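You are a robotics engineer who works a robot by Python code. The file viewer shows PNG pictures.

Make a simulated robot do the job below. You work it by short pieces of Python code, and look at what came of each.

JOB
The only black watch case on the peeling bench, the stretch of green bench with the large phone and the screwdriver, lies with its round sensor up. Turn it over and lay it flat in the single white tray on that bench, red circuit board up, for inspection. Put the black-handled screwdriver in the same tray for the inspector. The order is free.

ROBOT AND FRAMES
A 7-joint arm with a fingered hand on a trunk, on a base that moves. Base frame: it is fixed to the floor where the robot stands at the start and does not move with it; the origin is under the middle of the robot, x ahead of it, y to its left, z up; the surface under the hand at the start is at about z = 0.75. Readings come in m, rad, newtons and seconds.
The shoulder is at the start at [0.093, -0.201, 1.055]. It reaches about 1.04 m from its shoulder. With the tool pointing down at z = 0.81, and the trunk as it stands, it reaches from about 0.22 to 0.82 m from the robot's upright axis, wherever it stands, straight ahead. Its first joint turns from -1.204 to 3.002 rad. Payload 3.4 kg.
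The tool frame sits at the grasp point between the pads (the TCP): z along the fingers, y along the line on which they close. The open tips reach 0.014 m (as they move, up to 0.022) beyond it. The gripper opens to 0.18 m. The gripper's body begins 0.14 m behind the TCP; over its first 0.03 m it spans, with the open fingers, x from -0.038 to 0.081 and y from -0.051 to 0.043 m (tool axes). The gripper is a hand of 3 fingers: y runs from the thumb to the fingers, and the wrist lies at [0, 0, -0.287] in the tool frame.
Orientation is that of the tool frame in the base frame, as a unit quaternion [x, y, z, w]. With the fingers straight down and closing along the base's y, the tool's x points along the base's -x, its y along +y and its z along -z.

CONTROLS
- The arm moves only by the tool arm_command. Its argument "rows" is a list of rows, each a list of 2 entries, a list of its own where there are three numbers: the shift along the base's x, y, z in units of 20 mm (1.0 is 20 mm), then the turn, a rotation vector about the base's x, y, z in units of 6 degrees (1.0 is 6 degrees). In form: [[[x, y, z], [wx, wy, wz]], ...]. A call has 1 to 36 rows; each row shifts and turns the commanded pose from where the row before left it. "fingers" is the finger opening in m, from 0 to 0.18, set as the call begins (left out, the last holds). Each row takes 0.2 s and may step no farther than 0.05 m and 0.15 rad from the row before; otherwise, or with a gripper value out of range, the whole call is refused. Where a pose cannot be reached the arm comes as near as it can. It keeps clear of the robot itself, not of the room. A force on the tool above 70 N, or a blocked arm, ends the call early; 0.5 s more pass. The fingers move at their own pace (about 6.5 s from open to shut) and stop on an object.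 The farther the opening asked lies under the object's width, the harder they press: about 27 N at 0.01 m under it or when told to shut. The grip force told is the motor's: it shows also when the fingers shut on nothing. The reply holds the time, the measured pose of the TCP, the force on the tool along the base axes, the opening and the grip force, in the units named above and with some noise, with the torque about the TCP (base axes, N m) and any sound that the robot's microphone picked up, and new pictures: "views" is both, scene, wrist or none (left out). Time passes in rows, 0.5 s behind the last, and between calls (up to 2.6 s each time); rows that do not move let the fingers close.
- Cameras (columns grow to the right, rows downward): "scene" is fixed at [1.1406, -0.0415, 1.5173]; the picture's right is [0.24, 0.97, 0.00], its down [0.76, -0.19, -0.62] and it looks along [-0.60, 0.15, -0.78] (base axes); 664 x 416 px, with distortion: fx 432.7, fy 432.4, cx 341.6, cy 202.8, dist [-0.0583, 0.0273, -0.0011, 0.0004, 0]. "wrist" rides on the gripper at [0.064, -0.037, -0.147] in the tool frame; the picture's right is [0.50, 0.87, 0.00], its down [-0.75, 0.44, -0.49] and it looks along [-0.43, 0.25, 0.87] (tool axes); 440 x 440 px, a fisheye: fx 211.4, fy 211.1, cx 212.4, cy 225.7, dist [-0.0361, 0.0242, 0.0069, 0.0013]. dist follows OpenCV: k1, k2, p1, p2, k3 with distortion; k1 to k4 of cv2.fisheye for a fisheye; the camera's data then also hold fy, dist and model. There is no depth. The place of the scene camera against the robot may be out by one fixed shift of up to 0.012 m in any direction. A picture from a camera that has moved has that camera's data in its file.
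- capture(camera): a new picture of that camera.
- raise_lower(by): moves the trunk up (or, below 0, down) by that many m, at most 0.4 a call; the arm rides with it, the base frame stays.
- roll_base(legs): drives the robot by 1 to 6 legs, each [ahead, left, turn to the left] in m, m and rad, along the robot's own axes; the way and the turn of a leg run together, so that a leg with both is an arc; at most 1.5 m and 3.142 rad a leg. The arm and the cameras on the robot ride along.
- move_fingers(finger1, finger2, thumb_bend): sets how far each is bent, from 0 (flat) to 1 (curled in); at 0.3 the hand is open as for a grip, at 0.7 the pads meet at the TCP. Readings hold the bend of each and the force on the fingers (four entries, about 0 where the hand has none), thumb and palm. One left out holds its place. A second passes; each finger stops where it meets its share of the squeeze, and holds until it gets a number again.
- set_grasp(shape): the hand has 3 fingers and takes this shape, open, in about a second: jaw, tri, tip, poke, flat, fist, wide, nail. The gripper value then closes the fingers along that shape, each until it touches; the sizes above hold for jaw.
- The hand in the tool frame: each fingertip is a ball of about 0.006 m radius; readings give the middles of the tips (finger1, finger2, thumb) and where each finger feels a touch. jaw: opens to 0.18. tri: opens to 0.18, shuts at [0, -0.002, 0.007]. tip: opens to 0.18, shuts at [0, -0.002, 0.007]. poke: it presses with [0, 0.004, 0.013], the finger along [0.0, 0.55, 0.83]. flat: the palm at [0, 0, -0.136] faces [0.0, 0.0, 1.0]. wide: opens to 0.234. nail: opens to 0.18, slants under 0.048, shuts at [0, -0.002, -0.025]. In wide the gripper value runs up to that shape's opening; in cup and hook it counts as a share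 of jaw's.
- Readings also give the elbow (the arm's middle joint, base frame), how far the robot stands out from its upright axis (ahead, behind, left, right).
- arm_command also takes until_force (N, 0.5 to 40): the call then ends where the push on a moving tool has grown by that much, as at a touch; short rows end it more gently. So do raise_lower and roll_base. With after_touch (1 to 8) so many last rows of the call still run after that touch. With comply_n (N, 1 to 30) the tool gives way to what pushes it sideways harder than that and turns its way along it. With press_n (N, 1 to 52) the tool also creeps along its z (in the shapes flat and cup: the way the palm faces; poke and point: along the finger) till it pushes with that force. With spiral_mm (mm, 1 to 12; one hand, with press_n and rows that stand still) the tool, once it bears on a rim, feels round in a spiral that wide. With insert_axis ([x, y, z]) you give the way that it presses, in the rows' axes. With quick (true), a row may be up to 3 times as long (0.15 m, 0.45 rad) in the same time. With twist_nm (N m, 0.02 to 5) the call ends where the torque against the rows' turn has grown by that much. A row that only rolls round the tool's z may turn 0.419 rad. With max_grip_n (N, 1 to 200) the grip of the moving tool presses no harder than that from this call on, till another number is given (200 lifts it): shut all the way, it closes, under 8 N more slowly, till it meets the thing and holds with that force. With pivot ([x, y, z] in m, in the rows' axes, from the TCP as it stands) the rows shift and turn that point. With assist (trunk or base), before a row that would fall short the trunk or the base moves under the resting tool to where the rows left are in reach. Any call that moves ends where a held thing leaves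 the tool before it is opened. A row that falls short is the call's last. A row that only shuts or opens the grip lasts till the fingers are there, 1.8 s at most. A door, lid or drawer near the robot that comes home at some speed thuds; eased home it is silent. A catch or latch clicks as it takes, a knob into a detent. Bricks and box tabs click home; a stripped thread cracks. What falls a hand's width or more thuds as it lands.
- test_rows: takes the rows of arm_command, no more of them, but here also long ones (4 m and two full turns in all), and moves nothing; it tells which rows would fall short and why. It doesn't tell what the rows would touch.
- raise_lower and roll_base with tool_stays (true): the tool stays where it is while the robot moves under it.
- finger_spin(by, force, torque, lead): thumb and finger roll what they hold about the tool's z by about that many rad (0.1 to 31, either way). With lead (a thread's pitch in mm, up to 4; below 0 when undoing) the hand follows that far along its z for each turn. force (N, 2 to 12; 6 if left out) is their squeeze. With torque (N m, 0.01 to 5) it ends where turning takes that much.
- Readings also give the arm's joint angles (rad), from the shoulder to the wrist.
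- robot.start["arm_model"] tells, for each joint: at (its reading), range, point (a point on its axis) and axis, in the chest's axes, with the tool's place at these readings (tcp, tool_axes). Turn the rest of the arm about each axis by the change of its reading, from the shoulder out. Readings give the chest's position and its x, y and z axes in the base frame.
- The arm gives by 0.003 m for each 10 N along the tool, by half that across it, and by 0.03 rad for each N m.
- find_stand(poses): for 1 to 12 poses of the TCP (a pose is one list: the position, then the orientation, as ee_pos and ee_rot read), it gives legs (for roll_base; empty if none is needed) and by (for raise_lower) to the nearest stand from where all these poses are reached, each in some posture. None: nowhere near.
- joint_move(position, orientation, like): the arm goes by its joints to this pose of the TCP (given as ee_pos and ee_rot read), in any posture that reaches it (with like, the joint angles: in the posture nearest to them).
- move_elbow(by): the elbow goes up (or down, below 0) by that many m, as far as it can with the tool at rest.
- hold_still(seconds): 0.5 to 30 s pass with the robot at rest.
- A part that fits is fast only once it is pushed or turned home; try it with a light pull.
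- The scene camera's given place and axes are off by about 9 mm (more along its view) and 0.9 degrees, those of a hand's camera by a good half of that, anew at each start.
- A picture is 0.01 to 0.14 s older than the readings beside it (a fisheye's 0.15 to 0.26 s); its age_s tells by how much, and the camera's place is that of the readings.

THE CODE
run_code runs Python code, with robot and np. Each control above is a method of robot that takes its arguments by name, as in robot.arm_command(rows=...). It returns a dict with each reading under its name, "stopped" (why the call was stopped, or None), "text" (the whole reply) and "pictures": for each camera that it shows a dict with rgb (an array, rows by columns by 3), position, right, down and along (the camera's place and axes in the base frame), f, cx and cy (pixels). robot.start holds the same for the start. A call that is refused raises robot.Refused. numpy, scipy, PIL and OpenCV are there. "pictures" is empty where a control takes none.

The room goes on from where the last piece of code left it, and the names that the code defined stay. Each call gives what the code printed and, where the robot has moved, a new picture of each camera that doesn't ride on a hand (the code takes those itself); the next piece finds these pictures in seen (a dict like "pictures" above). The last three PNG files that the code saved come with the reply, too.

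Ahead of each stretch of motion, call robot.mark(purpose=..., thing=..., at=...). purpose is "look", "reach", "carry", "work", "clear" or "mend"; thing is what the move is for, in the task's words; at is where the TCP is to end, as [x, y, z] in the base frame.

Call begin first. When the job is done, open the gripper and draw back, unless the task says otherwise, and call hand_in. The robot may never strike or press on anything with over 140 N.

Request:
begin()

```text
The code runs in /workdir/runs/start0.
time: 0.0
ee_pos: [0.46, -0.0774, 0.9532]
ee_rot: [0.001, 1.0, 0.001, -0.001]
wrist_force: [-0.9, -0.1, -0.3]
ft_torque: [-0.03, 0.01, -0.01]
width: 0.18
finger_force: 0.1
shape: jaw
bend: [0.3, 0.3, 0.3]
finger forces: [0.1, 0.0, 0.0, 0.0, 0.0, 0.0]
fingertips: [[0.0827, 0.0485, 0.007], [-0.0835, 0.0483, 0.0075], [-0.0005, -0.0956, 0.0069]]
joint angles: [1.869, 0.597, -1.114, 1.915, -1.358, 2.011, 2.944]
elbow: [0.4239, -0.3934, 1.0888]
trunk travel left (down, up): [-0.166, 0.377]
robot x, y, heading: [-0.0, -0.0025, -0.002]
stands out: [0.571, 0.255, 0.235, 0.476]
chest position: [0.0786, -0.0056, 1.0593]
chest axes: [[0.9683, 0.0009, -0.2497], [0.0, 1.0, 0.0035], [0.2497, -0.0034, 0.9683]]
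at 0 s; pictures: scene
```

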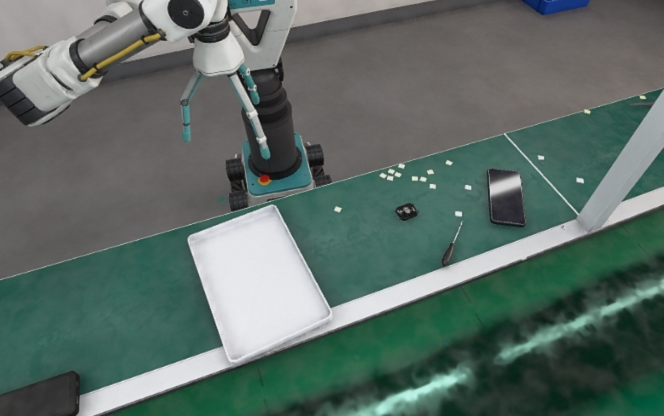

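```python
from PIL import Image
import cv2
print(robot.start.keys())
s=robot.capture(camera='scene'); w=robot.capture(camera='wrist')
print(s['text'])
ps=s['pictures']['scene']; pw=w['pictures']['wrist']
print({k:v for k,v in ps.items() if k!='rgb'}); print({k:v for k,v in pw.items() if k!='rgb'})
print(robot.start['arm_model'])
Image.fromarray(ps['rgb']).resize((1328,832),Image.LANCZOS).save('s.png')
Image.fromarray(pw['rgb']).resize((880,880),Image.LANCZOS).save('w.png')
Image.fromarray(ps['rgb'][150:290,360:540]).resize((1260,980),Image.BICUBIC).save('c.png')
```

```text
dict_keys(['stopped', 'text', 'time', 'ee_pos', 'ee_rot', 'wrist_force', 'ft_torque', 'width', 'finger_force', 'shape', 'bend', 'finger forces', 'fingertips', 'joint angles', 'elbow', 'trunk travel left (down, up)', 'robot x, y, heading', 'stands out', 'chest position', 'chest axes', 'pictures', 'arm_model'])
taken
{'position': array([ 1.1406, -0.0415,  1.5173]), 'right': array([0.2445, 0.9696, 0.    ]), 'down': array([ 0.7608, -0.1919, -0.62  ]), 'along': array([-0.6012,  0.1516, -0.7846]), 'f': 432.7, 'cx': 341.6, 'cy': 202.8, 'fy': 432.4, 'dist': array([-0.0583,  0.0273, -0.0011,  0.0004,  0.    ]), 'model': 'radial', 'age_s': 0.067}
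{'position': array([ 0.3962, -0.1143,  1.1   ]), 'right': array([-0.5002,  0.8659,  0.0026]), 'down': array([0.7535, 0.4339, 0.4939]), 'along': array([ 0.4266,  0.249 , -0.8695]), 'f': 211.4, 'cx': 212.4, 'cy': 225.7, 'fy': 211.1, 'dist': array([-0.0361,  0.0242,  0.0069,  0.0013]), 'model': 'fisheye', 'age_s': 0.168}
{'at': [1.86855, 0.59673, -1.11404, 1.91393, -1.35752, 2.01114, 2.94437], 'range': [[-1.15192, 2.96706], [-0.40143, 2.56563], [-2.56563, 2.56563], [0.03491, 2.51327], [-2.86234, 2.86234], [-2.00713, 2.00713], [-3.00197, 3.00197]], 'point': [[0.015, -0.1223, 0.0002], [0.0149, -0.1973, 0.0004], [0.106, -0.2621, 0.0291], [0.3298, -0.3896, 0.1142], [0.3649, -0.2974, 0.1792], [0.3176, -0.0695, 0.2718], [0.3315, -0.0699, 0.2186]], 'axis': [[-0.0009, -1.0, 0.0034], [0.2977, -0.0035, -0.9546], [0.7892, -0.5618, 0.2482], [-0.5041, -0.3617, 0.7842], [0.0648, 0.8896, 0.4521], [-0.9484, 0.1959, -0.2494], [0.2532, -0.0061, -0.9674]], 'slides': [False, False, False, False, False, False, False], 'tcp': [0.3903, -0.0713, -0.006], 'tool_axes': [[-0.9674, 0.0, -0.2532], [0.0015, 1.0, -0.0059], [0.2532, -0.0061, -0.9674]]}
at 0 s; pictures: s.png, w.png, c.png
```

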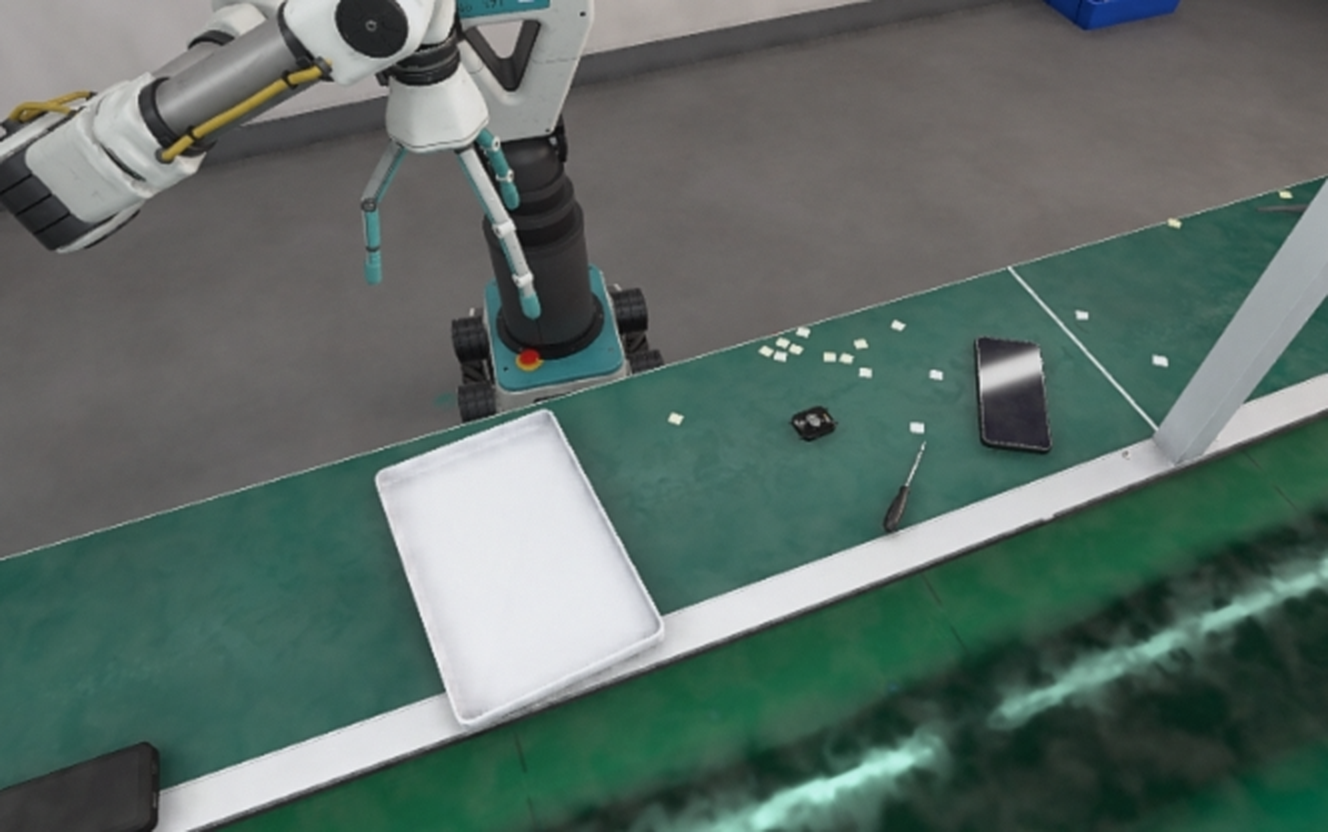

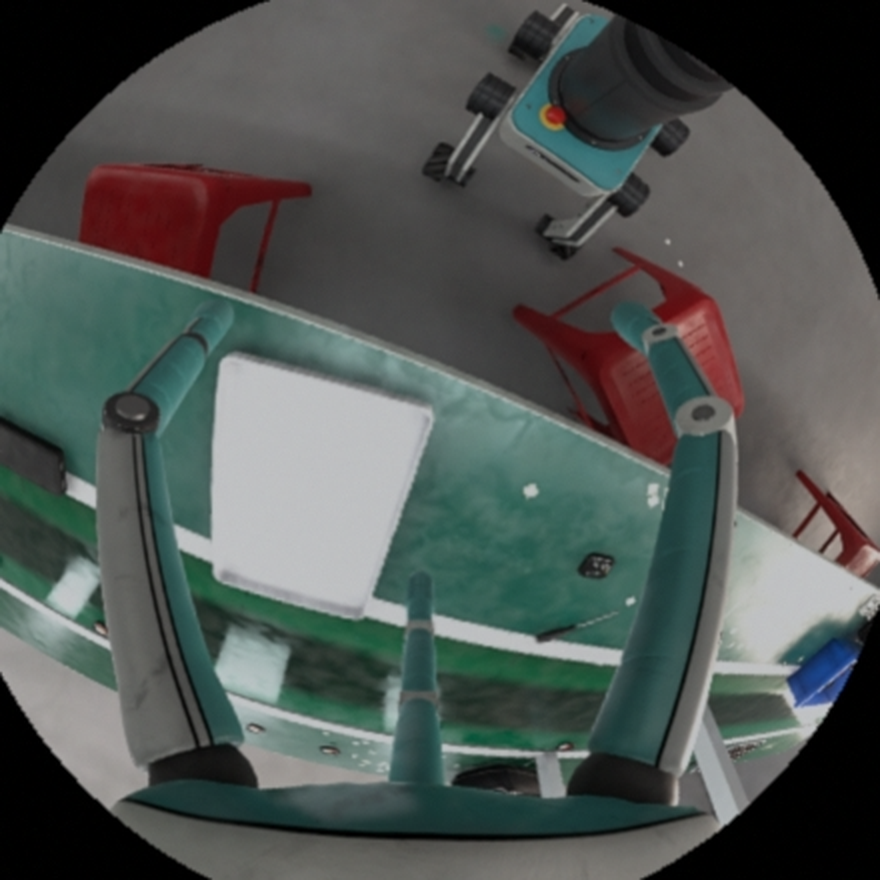

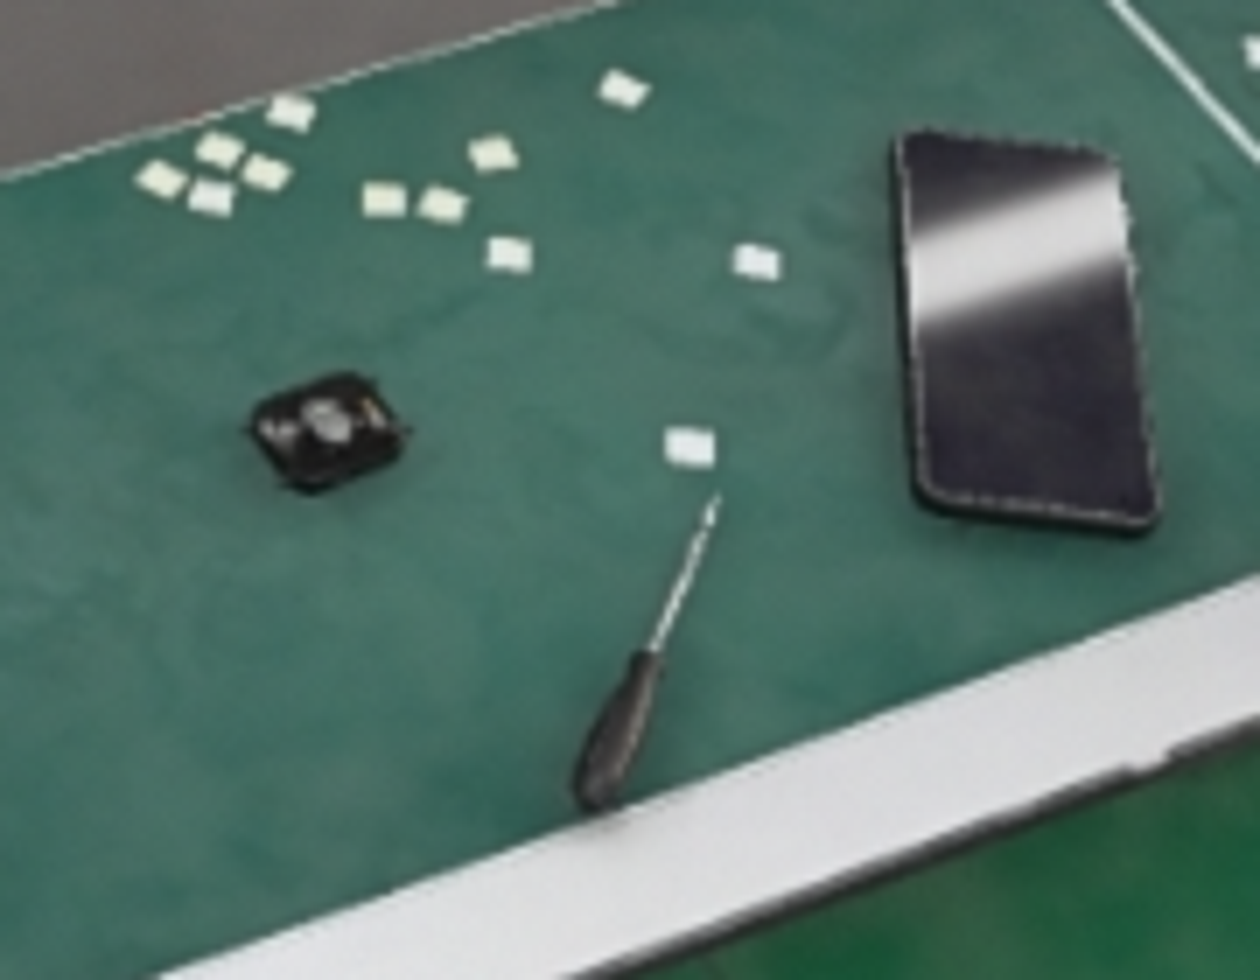

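```python
from scipy.spatial.transform import Rotation as Rot
def ray(p,u,v):
    K=np.array([[p['f'],0,p['cx']],[0,p['fy'],p['cy']],[0,0,1.]])
    pt=np.array([[[u,v]]],float)
    if p['model']=='fisheye': x,y=cv2.fisheye.undistortPoints(pt,K,np.array(p['dist'],float))[0,0]
    else: x,y=cv2.undistortPoints(pt,K,np.array(p['dist'],float))[0,0]
    d=x*np.array(p['right'])+y*np.array(p['down'])+np.array(p['along'])
    return np.array(p['position']),d/np.linalg.norm(d)
def onz(p,u,v,z=0.75):
    o,d=ray(p,u,v); return o+d*(z-o[2])/d[2]
def proj(p,P):
    P=np.atleast_2d(np.array(P,float))-p['position']
    C=np.stack([P@p['right'],P@p['down'],P@p['along']],1)
    K=np.array([[p['f'],0,p['cx']],[0,p['fy'],p['cy']],[0,0,1.]])
    if p['model']=='fisheye':
        r=np.hypot(C[:,0],C[:,1]); th=np.arctan2(r,C[:,2]); k=p['dist']
        td=th*(1+k[0]*th**2+k[1]*th**4+k[2]*th**6+k[3]*th**8)
        return np.stack([p['f']*td*C[:,0]/np.maximum(r,1e-9)+p['cx'],p['fy']*td*C[:,1]/np.maximum(r,1e-9)+p['cy']],1)
    x=C[:,0]/C[:,2]; y=C[:,1]/C[:,2]; k1,k2,p1,p2,k3=p['dist']; r2=x*x+y*y
    g=1+k1*r2+k2*r2**2+k3*r2**3
    return np.stack([p['f']*(x*g+2*p1*x*y+p2*(r2+2*x*x))+p['cx'],p['fy']*(y*g+p1*(r2+2*y*y)+2*p2*x*y)+p['cy']],1)
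def tri(*rs):
    A=np.zeros((3,3));b=np.zeros(3)
    for o,d in rs:
        M=np.eye(3)-np.outer(d,d);A+=M;b+=M@o
    X=np.linalg.solve(A,b)
    return X,[np.linalg.norm(np.cross(X-o,d)) for o,d in rs]
def ortho(p,x0,x1,y0,y1,z,res=0.0005):
    # picture: up = +x, left = +y
    xs=np.arange(x1,x0,-res); ys=np.arange(y1,y0,-res)
    X,Y=np.meshgrid(xs,ys,indexing='ij')
    uv=proj(p,np.stack([X.ravel(),Y.ravel(),np.full(X.size,z)],1)).astype(np.float32)
    return cv2.remap(p['rgb'],uv[:,0].reshape(X.shape),uv[:,1].reshape(X.shape),cv2.INTER_CUBIC)
def grid(im,x0,x1,y0,y1,res,step=0.05):
    im=im.copy()
    for x in np.arange(np.ceil(x0/step)*step,x1,step):
        r=int(round((x1-x)/res)); im[min(r,im.shape[0]-1),::4]=(255,255,0); cv2.putText(im,'%.3f'%x,(2,r-2),0,0.4,(255,255,0))
    for y in np.arange(np.ceil(y0/step)*step,y1,step):
        c=int(round((y1-y)/res)); im[::4,min(c,im.shape[1]-1)]=(255,255,0); cv2.putText(im,'%.3f'%y,(c+2,12),0,0.4,(255,255,0))
    return im
np.set_printoptions(precision=4,suppress=True)
pairs={'chip':((337.8,209.3),(265.2,245.3)),'watch':((406.3,211),(298,282.8)),'chip2':((458.3,213.5),(314.8,300.5)),'sdbutt':((445,264),(268.5,318.5)),
'trayNL':((274,205.5),(216,203)),'trayNR':((188,237),(112,177)),'trayFR':((232,362),(107,288)),'trayFL':((331.5,316),(181,308))}
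for k,(a,b) in pairs.items():
    print(k,onz(ps,*a),onz(pw,*b),tri(ray(ps,*a),ray(pw,*b)))
for n,p in (('s',ps),('w',pw)):
    Image.fromarray(grid(ortho(p,0.3,0.85,-0.35,0.55,0.75,0.0008),0.3,0.85,-0.35,0.55,0.0008)).save('o%s.png'%n)
Image.fromarray(pw['rgb'][255:335,255:335]).resize((960,960),Image.BICUBIC).save('c.png')
```

```text
chip [0.5685 0.094  0.75  ] [0.5539 0.104  0.75  ] (array([0.5584, 0.1016, 0.742 ]), [np.float64(0.006664824914065137), np.float64(0.006664824914065086)])
watch [0.6106 0.2409 0.75  ] [0.6037 0.2553 0.75  ] (array([0.6048, 0.2475, 0.7491]), [np.float64(0.006661881542782962), np.float64(0.006661881542783001)])
chip2 [0.6457 0.3511 0.75  ] [0.6354 0.3644 0.75  ] (array([0.6379, 0.3594, 0.7464]), [np.float64(0.006607855040279208), np.float64(0.006607855040279207)])
sdbutt [0.7588 0.2724 0.75  ] [0.7566 0.2843 0.75  ] (array([0.7557, 0.2773, 0.7501]), [np.float64(0.005062657521459674), np.float64(0.005062657521459765)])
trayNL [ 0.523  -0.0428  0.75  ] [ 0.5239 -0.032   0.75  ] (array([ 0.5236, -0.0378,  0.7528]), [np.float64(0.005127630569096327), np.float64(0.005127630569096312)])
trayNR [ 0.563  -0.2353  0.75  ] [ 0.5707 -0.227   0.75  ] (array([ 0.5683, -0.2296,  0.7556]), [np.float64(0.004164827330994205), np.float64(0.00416482733099427)])
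trayFR [ 0.8533 -0.1688  0.75  ] [ 0.876 -0.163  0.75 ] (array([ 0.8584, -0.1639,  0.7633]), [np.float64(0.0027137972691769806), np.float64(0.0027137972691769056)])
trayFL [0.8112 0.0219 0.75  ] [0.8284 0.0398 0.75  ] (array([0.8143, 0.0277, 0.7615]), [np.float64(0.006817887084374423), np.float64(0.006817887084374406)])
at 0 s; pictures: os.png, ow.png, c.png
```

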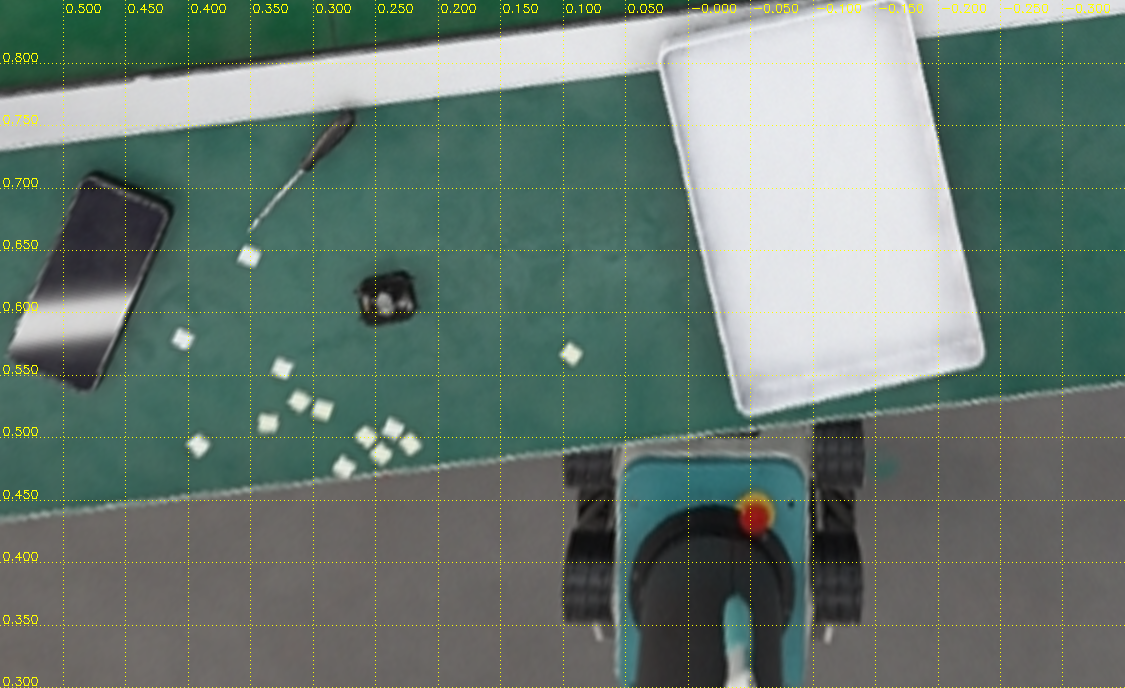

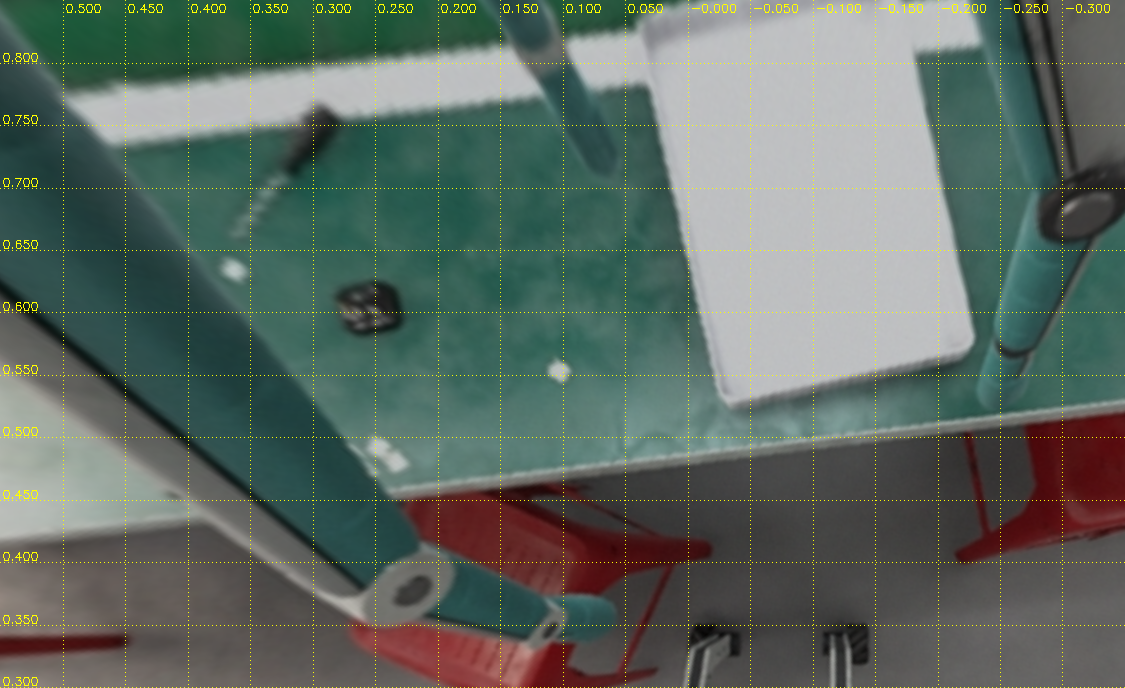

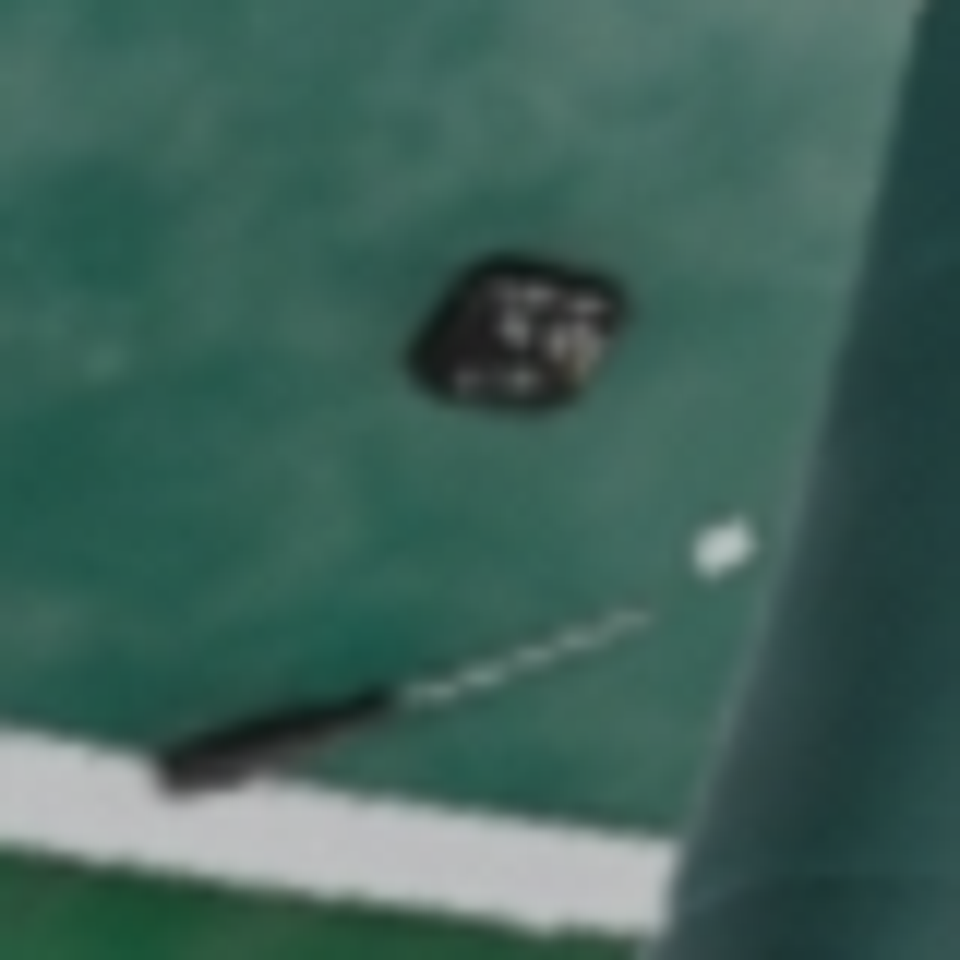

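```python
def cap(cam,n=6):
    L=[robot.capture(camera=cam)['pictures'][cam] for _ in range(n)]
    p=dict(L[-1]); p['rgb']=np.clip(np.mean([l['rgb'].astype(float) for l in L],0)+.5,0,255).astype(np.uint8)
    for k in('position','right','down','along'): p[k]=np.mean([l[k] for l in L],0)
    return p
S0=cap('scene',10); W0=cap('wrist',10)
st=robot.start
def pose(r): return np.array(r['ee_pos']),Rot.from_quat(r['ee_rot'])
P0,R0=pose(st)
tips=P0+R0.apply(np.array(st['fingertips']))
print('tips wrist px*2',proj(W0,tips)*2,'scene',proj(S0,tips))
def show(p,box,sc,pts=None,name='c.png',gamma=1.0):
    x0,y0,x1,y1=box
    a=(255*(p['rgb'][y0:y1,x0:x1]/255.)**gamma).astype(np.uint8)
    im=cv2.resize(a,None,fx=sc,fy=sc,interpolation=cv2.INTER_CUBIC)
    if pts is not None:
        for u,v in proj(p,pts): cv2.circle(im,(int(round((u-x0+.5)*sc)),int(round((v-y0+.5)*sc))),2,(255,0,0),-1)
    if name: Image.fromarray(im).save(name)
    return im
show(W0,(20,120,400,440),3,tips,'w.png'); show(S0,(150,0,310,180),6,tips,'s.png')
# thumb joints in tool frame
for nm,(u,v),xo in [('base',(205,775),0.0),('mid',(131,408),0.009),('dist',(195,340),0.006),('tip',(218,317),0)]:
    o,d=ray(W0,u/2,v/2); o=R0.inv().apply(o-P0); d=R0.inv().apply(d); print(nm,o+d*(xo-o[0])/d[0])
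for nm,(u,v) in [('stoolL foot',(517,313)),('stoolL foot2',(616,251)),('stoolR foot',(309,189)),('wheelFR',(440,170)),('wheelFL',(560,250))]:
    print(nm,onz(W0,u/2,v/2,0.0))
show(S0,(386,195,426,227),24,None,'c.png',0.6)
def Rdown(yaw): return Rot.from_euler('z',yaw,degrees=True)*Rot.from_quat([0,1,0,0])
for yaw in(-40,140):
    print(yaw,robot.find_stand(poses=[[0.735,0.295,0.76]+list(Rdown(yaw).as_quat())])['text'])
```

```text
tips wrist px*2 [[633.6861 318.6966]
 [423.9076 584.9626]
 [215.3816 317.8674]] scene [[259.0861  94.2542]
 [270.0809 148.3428]
 [190.995  131.9259]]
base [ 0.     -0.0336 -0.1345]
mid [ 0.009  -0.076  -0.0794]
dist [ 0.006  -0.0852 -0.0316]
tip [ 0.     -0.0949  0.0077]
stoolL foot [0.4478 0.2011 0.    ]
stoolL foot2 [0.1389 0.3363 0.    ]
stoolR foot [ 0.4199 -0.4358  0.    ]
wheelFR [ 0.2249 -0.1668  0.    ]
wheelFL [0.2362 0.2037 0.    ]
-40 legs: [[0.075, 0.0, 0.0], [0.0, 0.0, 0.524]]
by: -0.1
140 legs: [[0.075, 0.0, 0.0], [0.0, 0.0, 0.524]]
by: -0.1
at 0 s; pictures: scene, w.png, s.png, c.png
```

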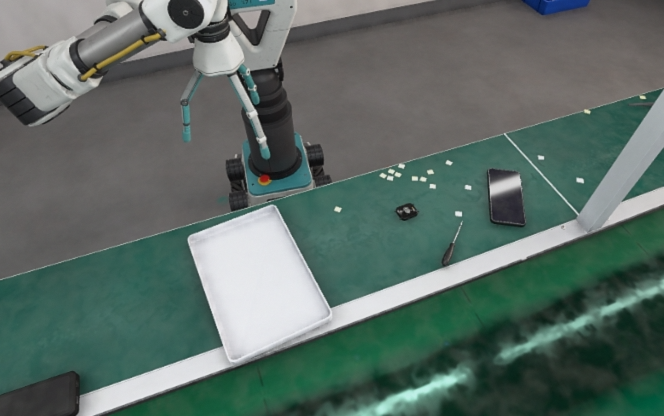

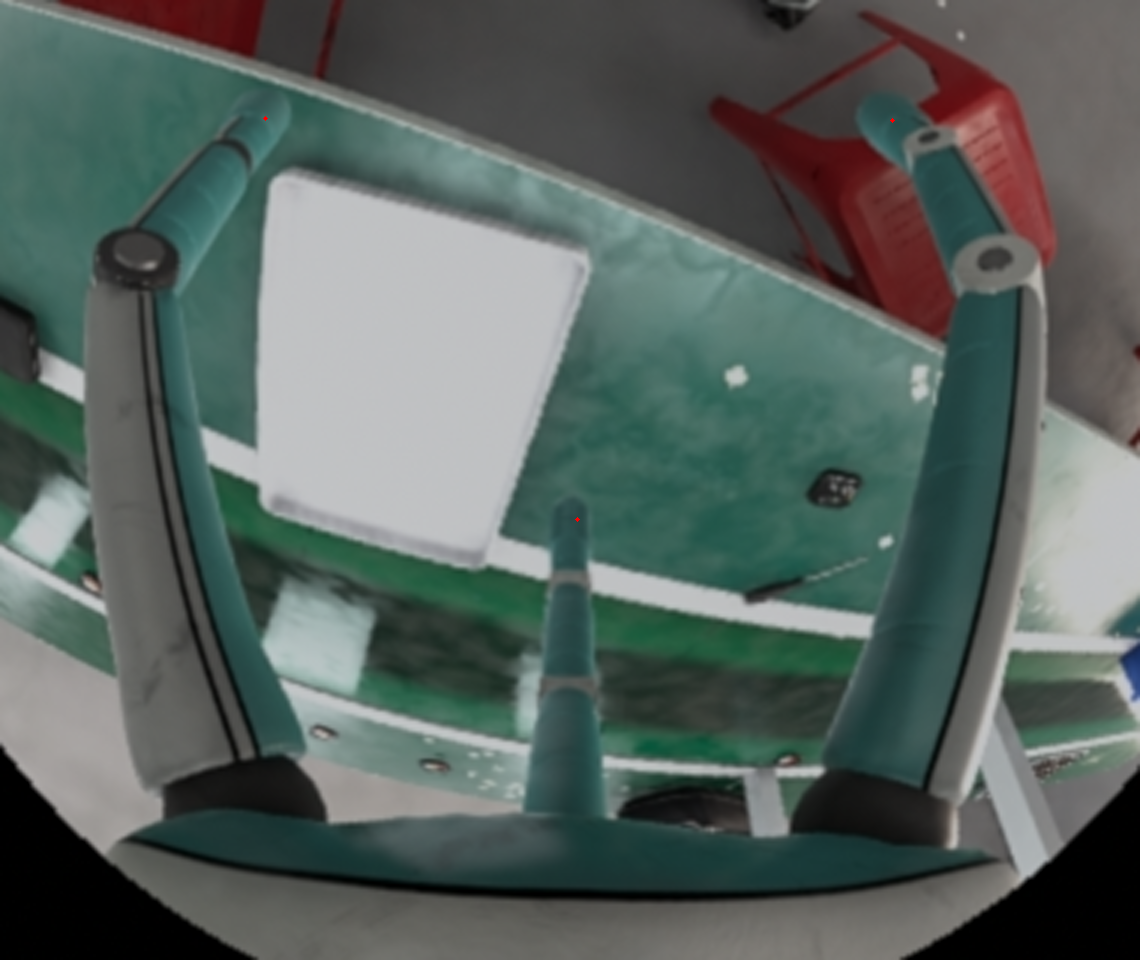

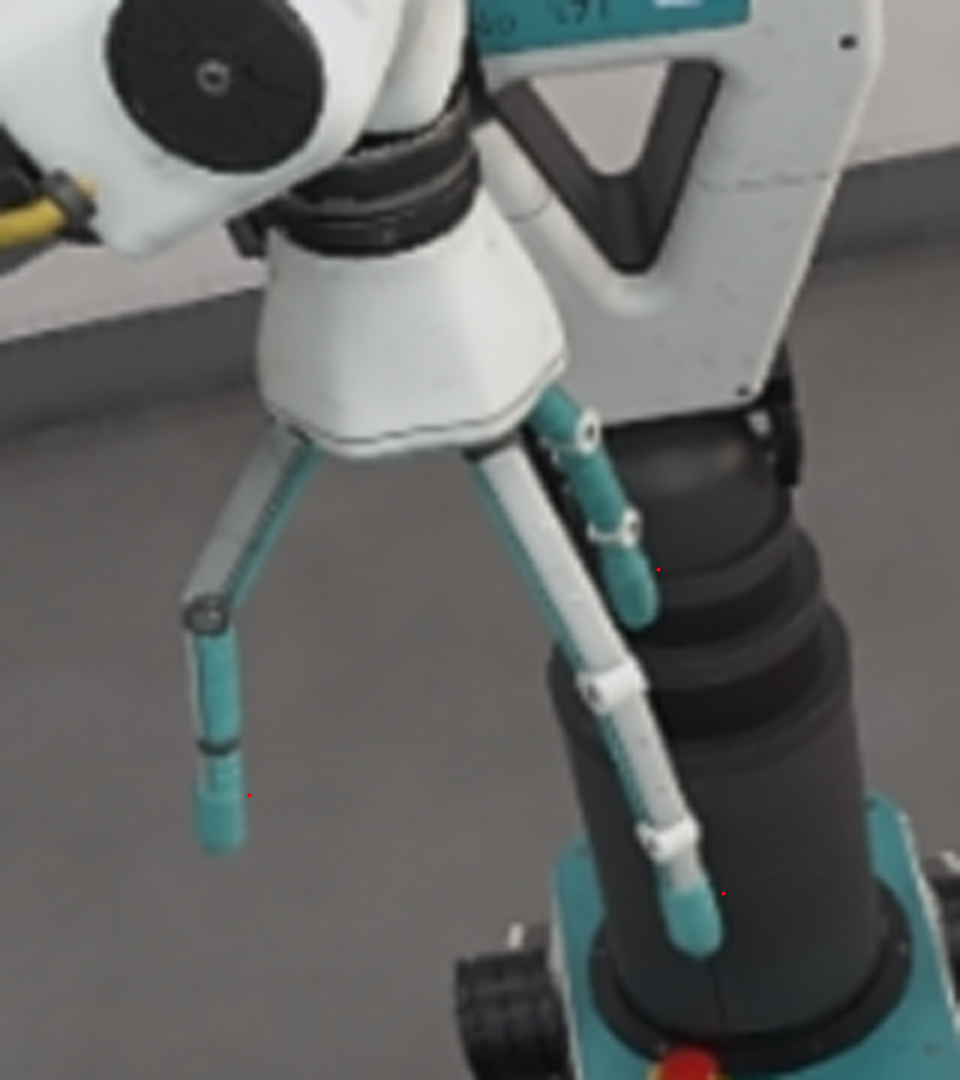

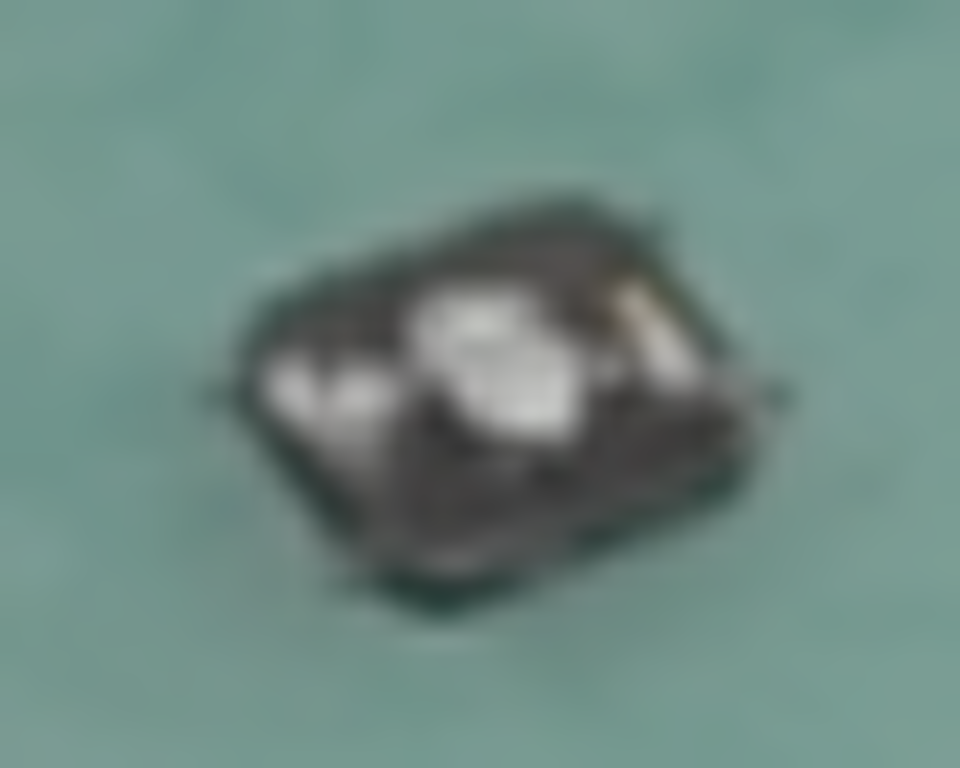

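```python
Image.fromarray(grid(ortho(W0,-0.4,0.9,-0.7,0.9,0.03,0.0015),-0.4,0.9,-0.7,0.9,0.0015,0.1)).save('o.png')
show(W0,(190,0,400,240),5,None,'w.png',0.7)
def rows_to(Pa,Ra,Pb,Rb,n):
    d=(np.array(Pb)-Pa)/n/0.02; w=(Rb*Ra.inv()).as_rotvec()/n/np.radians(6)
    return [[list(map(float,d)),list(map(float,w))]]*n
for yaw in(-40,20,80,140):
    print(yaw,robot.test_rows(rows=rows_to(P0,R0,[0.735,0.295,0.78],Rdown(yaw),10))['text'])
```

```text
-40 would fall short: row 9, 10 (row 9: joint 2 at its end (1 is at the shoulder); short by 0.033 m and 0.052 rad; no clear posture reaches the last pose from here; it does with the base 0.1 m ahead and 0.0 to the left and the trunk moved by -0.15; it does with the tool turned by [0.401, -0.332, 0.0] rad about the base axes; with assist the robot looks for a place from which the rows are in reach)
fingertips at the last pose, as now bent (base frame): [[0.7, 0.385, 0.774], [0.828, 0.279, 0.774], [0.672, 0.221, 0.774]]
20 would fall short: row 9, 10 (row 9: joint 2 at its end (1 is at the shoulder); short by 0.033 m and 0.017 rad; no clear posture reaches the last pose from here; it does with the base 0.1 m ahead and 0.0 to the left and the trunk moved by -0.15; it does with the tool turned by [0.471, -0.227, 0.0] rad about the base axes; with assist the robot looks for a place from which the rows are in reach)
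fingertips at the last pose, as now bent (base frame): [[0.639, 0.312, 0.774], [0.795, 0.369, 0.774], [0.766, 0.205, 0.774]]
80 would fall short: row 9, 10 (row 9: joint 2 at its end (1 is at the shoulder); short by 0.032 m and 0.087 rad; no clear posture reaches the last pose from here; it does with the base 0.1 m ahead and 0.0 to the left and the trunk moved by -0.15; it does with the tool turned by [0.297, -0.436, 0.0] rad about the base axes; with assist the robot looks for a place from which the rows are in reach)
fingertips at the last pose, as now bent (base frame): [[0.672, 0.222, 0.774], [0.7, 0.385, 0.774], [0.828, 0.279, 0.774]]
140 would fall short: row 9, 10 (row 9: joint 2 at its end (1 is at the shoulder); short by 0.033 m and 0.157 rad; no clear posture reaches the last pose from here; it does with the base 0.1 m ahead and 0.0 to the left and the trunk moved by -0.15; it does with the tool turned by [0.401, -0.332, 0.0] rad about the base axes; with assist the robot looks for a place from which the rows are in reach)
fingertips at the last pose, as now bent (base frame): [[0.766, 0.205, 0.774], [0.639, 0.311, 0.774], [0.795, 0.369, 0.774]]
at 0 s; pictures: scene, o.png, w.png
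```

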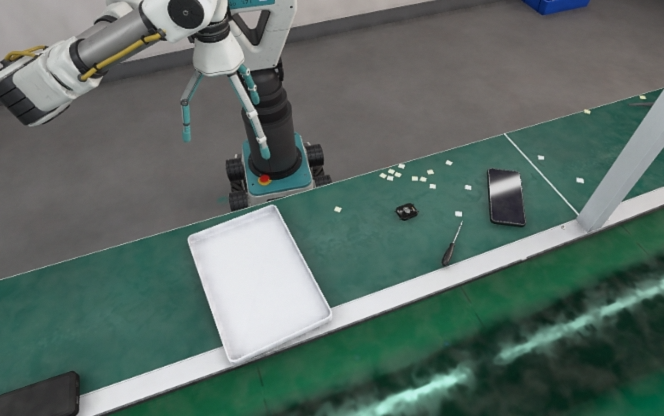

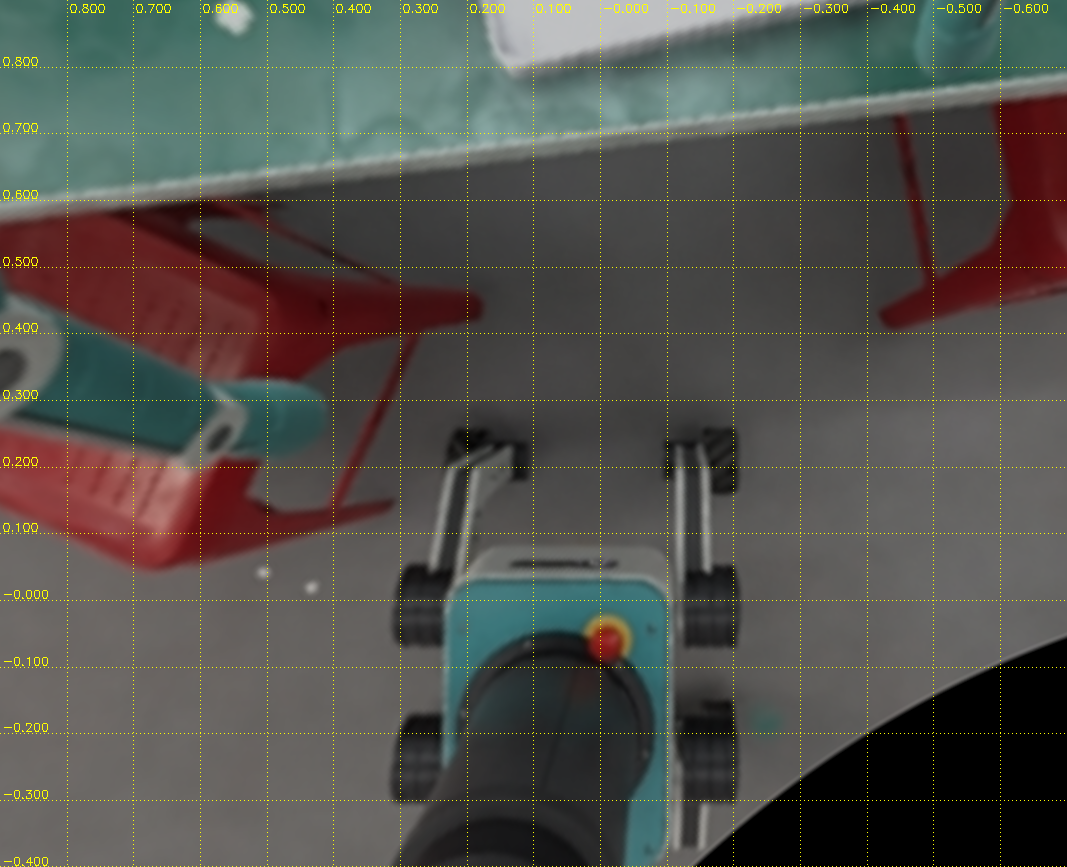

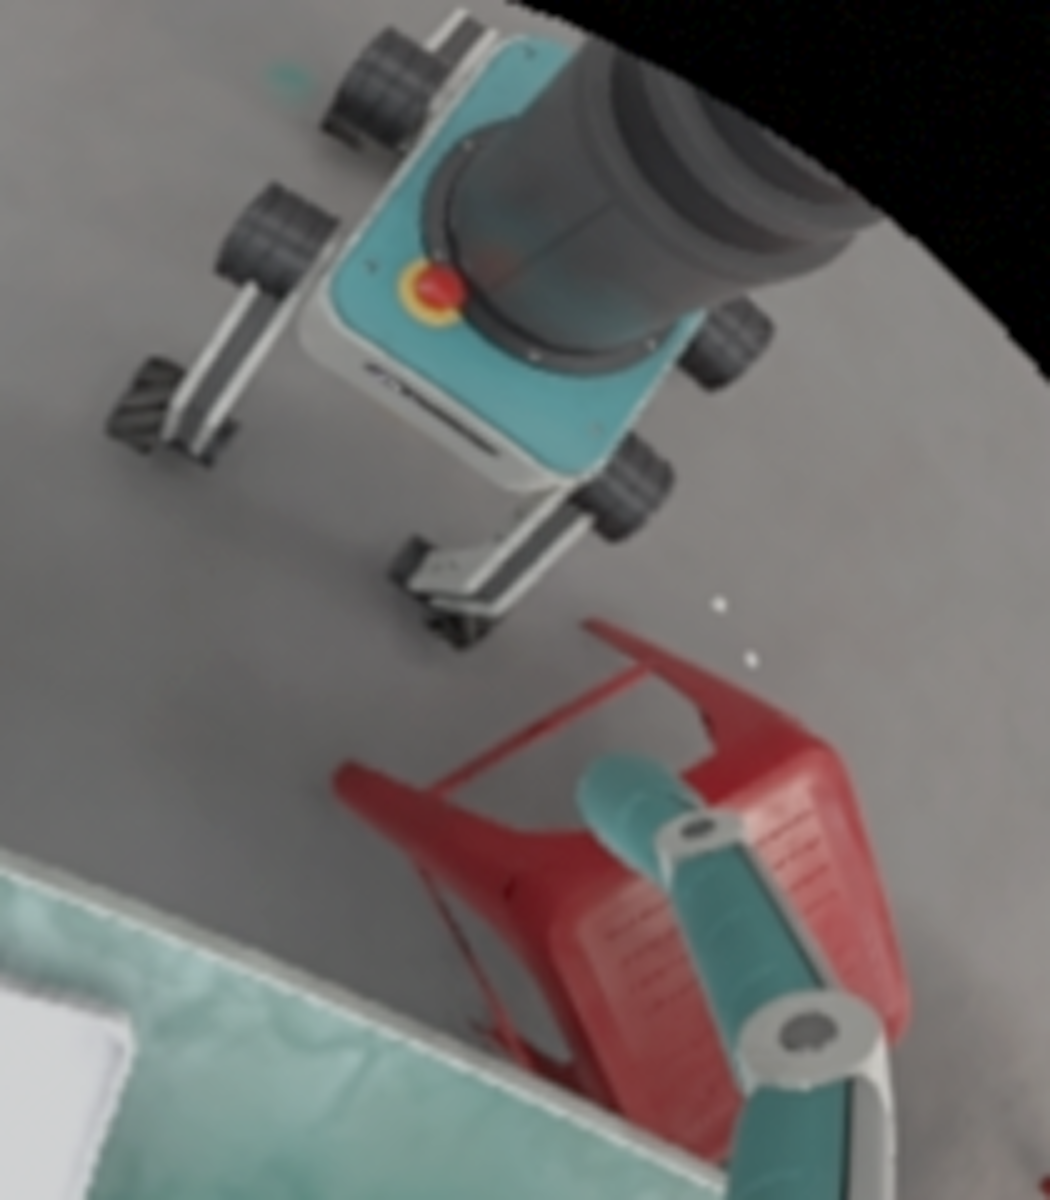

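```python
from scipy.optimize import least_squares
AM=st['arm_model']; q_at=np.array(AM['at']); rng=np.array(AM['range'])
def fk(q,cp,cR):
    R=np.eye(3); t=np.zeros(3); pts=[]
    for i in range(7):
        p=np.array(AM['point'][i]); a=np.array(AM['axis'][i]); a=a/np.linalg.norm(a)
        pts.append(R@p+t)
        Ri=Rot.from_rotvec(a*(q[i]-q_at[i])).as_matrix()
        t=t+R@(p-Ri@p); R=R@Ri
    P=R@np.array(AM['tcp'])+t; T=R@np.array(AM['tool_axes']).T
    return cp+cR@P,Rot.from_matrix(cR@T),cp+np.array(pts)@cR.T
def chest(r): return np.array(r['chest position']),np.array(r['chest axes']).T
cp0,cR0=chest(st)
print(fk(q_at,cp0,cR0)[0],fk(q_at,cp0,cR0)[1].as_quat())
def ik(P,R,q0,cp,cR):
    def f(q):
        p,r,_=fk(q,cp,cR); return np.r_[(p-P)*10,(r*R.inv()).as_rotvec()*3,(q-q0)*0.05,0.01*((q-rng.mean(1))/(rng[:,1]-rng[:,0])*2)**5]
    s=least_squares(f,np.clip(q0,rng[:,0]+1e-3,rng[:,1]-1e-3),bounds=(rng[:,0],rng[:,1]),max_nfev=40)
    return s.x,np.linalg.norm(s.fun[:6])
mT=np.array([-0.866,-0.5,0]); mT/=np.linalg.norm(mT)
def Rpinch(yaw,pitch,roll):
    y,a=np.radians([yaw,pitch])
    z=np.array([np.cos(y)*np.cos(a),np.sin(y)*np.cos(a),-np.sin(a)]); up=np.array([np.cos(y)*np.sin(a),np.sin(y)*np.sin(a),np.cos(a)])
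    B=np.stack([up,np.cross(z,up),z],1); T=np.stack([mT,np.cross([0,0,1],mT),[0,0,1]],1)
    return Rot.from_matrix(B@T.T)*Rot.from_euler('z',roll,degrees=True)
def sim(way,q,cp,cR,n=4):
    P,R,_=fk(q,cp,cR)
    for nm,Pb,Rb in way:
        Pb=np.array(Pb,float); w=(Rb*R.inv()).as_rotvec(); em=0
        for k in range(1,n+1):
            q,e=ik(P+(Pb-P)*k/n,Rot.from_rotvec(w*k/n)*R,q,cp,cR); em=max(em,e)
        P,R=Pb,Rb; pts=fk(q,cp,cR)[2]
        print('%-8s'%nm,np.round(q,2),'err %.3f'%em,'elbow',np.round(pts[3],2),'wrist',np.round(pts[5],2))
    return q
for (dx,dy,th) in [(0.05,-0.055,28),(0.10,-0.075,22)]:
    Rz=Rot.from_euler('z',th,degrees=True).as_matrix(); cp=Rz@cp0+[dx,dy,0]; cR=Rz@cR0
    print(dx,dy,th,fk(q_at,cp,cR)[0])
    way=[('sd',[0.735,0.295,0.77],Rdown(140)),('sdtray',[0.77,-0.09,0.78],Rdown(103)),('pick',[0.605,0.24,0.75],Rpinch(98,28,0)),
     ('mid',[0.63,0.1,0.85],Rpinch(90,25,-90)),('place',[0.64,-0.08,0.78],Rpinch(80,20,-180))]
    sim(way,q_at,cp,cR)
```

```text
[ 0.455  -0.0765  0.9558] [-0.      1.     -0.0013  0.0018]
0.05 -0.055 28 [0.4877 0.0911 0.9558]
sd       [ 1.77  0.13 -1.4   0.66 -1.73  1.63  0.14] err 0.003 elbow [ 0.58 -0.02  1.04] wrist [0.73 0.29 1.06]
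sdtray   [ 1.7   1.08 -1.36  1.46 -1.64  1.66  0.63] err 0.001 elbow [ 0.56 -0.38  1.04] wrist [ 0.77 -0.09  1.07]
pick     [ 1.06  0.92 -1.12  1.73 -1.21  0.6   0.08] err 0.001 elbow [ 0.54 -0.35  0.89] wrist [ 0.64 -0.01  0.88]
mid      [ 0.68  1.29 -0.64  1.99 -1.    0.61 -1.53] err 0.002 elbow [ 0.47 -0.48  0.95] wrist [ 0.63 -0.16  0.97]
place    [ 0.11  0.44  0.68  1.98 -1.57  1.56 -3.  ] err 0.433 elbow [ 0.29 -0.36  0.72] wrist [ 0.58 -0.33  0.92]
0.1 -0.075 22 [0.5506 0.0245 0.9558]
sd       [ 1.77 -0.06 -1.42  0.63 -1.72  1.62  0.2 ] err 0.003 elbow [ 0.6  -0.03  1.04] wrist [0.73 0.29 1.06]
sdtray   [ 1.71  0.94 -1.38  1.56 -1.64  1.67  0.76] err 0.001 elbow [ 0.61 -0.4   1.03] wrist [ 0.77 -0.09  1.07]
pick     [ 1.11  0.74 -1.17  1.77 -1.44  0.61  0.29] err 0.001 elbow [ 0.57 -0.36  0.87] wrist [ 0.64 -0.01  0.88]
mid      [ 0.92  1.14 -0.85  2.06 -1.26  0.62 -1.27] err 0.002 elbow [ 0.51 -0.49  0.93] wrist [ 0.63 -0.16  0.97]
place    [ 0.06  0.46  0.49  2.08 -1.56  1.44 -3.  ] err 0.311 elbow [ 0.3  -0.41  0.72] wrist [ 0.59 -0.33  0.91]
at 0 s; pictures: none, as the robot has not moved
```

```python
th=np.radians(28); V=np.array([[np.sin(th),-(1-np.cos(th))],[1-np.cos(th),np.sin(th)]])/th
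leg=np.linalg.solve(V,[0.06,-0.06]); print(leg)
robot.mark(purpose='reach',thing='black-handled screwdriver',at=[0.735,0.295,0.765])
r=robot.roll_base(legs=[[float(leg[0]),float(leg[1]),float(th)]]); print(r['text'])
W1=cap('wrist'); S1=cap('scene'); r1=r
show(W1,(0,0,440,440),2,None,'w.png')
Image.fromarray(grid(ortho(W1,0.45,0.85,-0.1,0.5,0.75,0.0005),0.45,0.85,-0.1,0.5,0.0005)).save('o.png')
```

```text
[ 0.0441 -0.0735]
time: 2.0
ee_pos: [0.5032, 0.0821, 0.9531]
ee_rot: [-0.237, 0.971, 0.0, -0.001]
wrist_force: [0.0, -0.2, -0.1]
ft_torque: [0.0, 0.0, 0.0]
width: 0.18
finger_force: 0.0
shape: jaw
bend: [0.3, 0.3, 0.3]
finger forces: [0.1, 0.1, 0.0, 0.0, 0.1, 0.0]
fingertips: [[0.0827, 0.0485, 0.007], [-0.0835, 0.0483, 0.0075], [-0.0005, -0.0956, 0.0069]]
joint angles: [1.869, 0.595, -1.115, 1.913, -1.358, 2.011, 2.944]
elbow: [0.6176, -0.2143, 1.0818]
trunk travel left (down, up): [-0.166, 0.377]
robot x, y, heading: [0.0575, -0.0607, 0.473]
stands out: [0.571, 0.289, 0.268, 0.476]
chest position: [0.1322, -0.0291, 1.0597]
chest axes: [[0.8592, 0.4464, -0.2498], [-0.4602, 0.8878, 0.0038], [0.2235, 0.1117, 0.9683]]
at 2 s; pictures: scene, w.png, o.png
```

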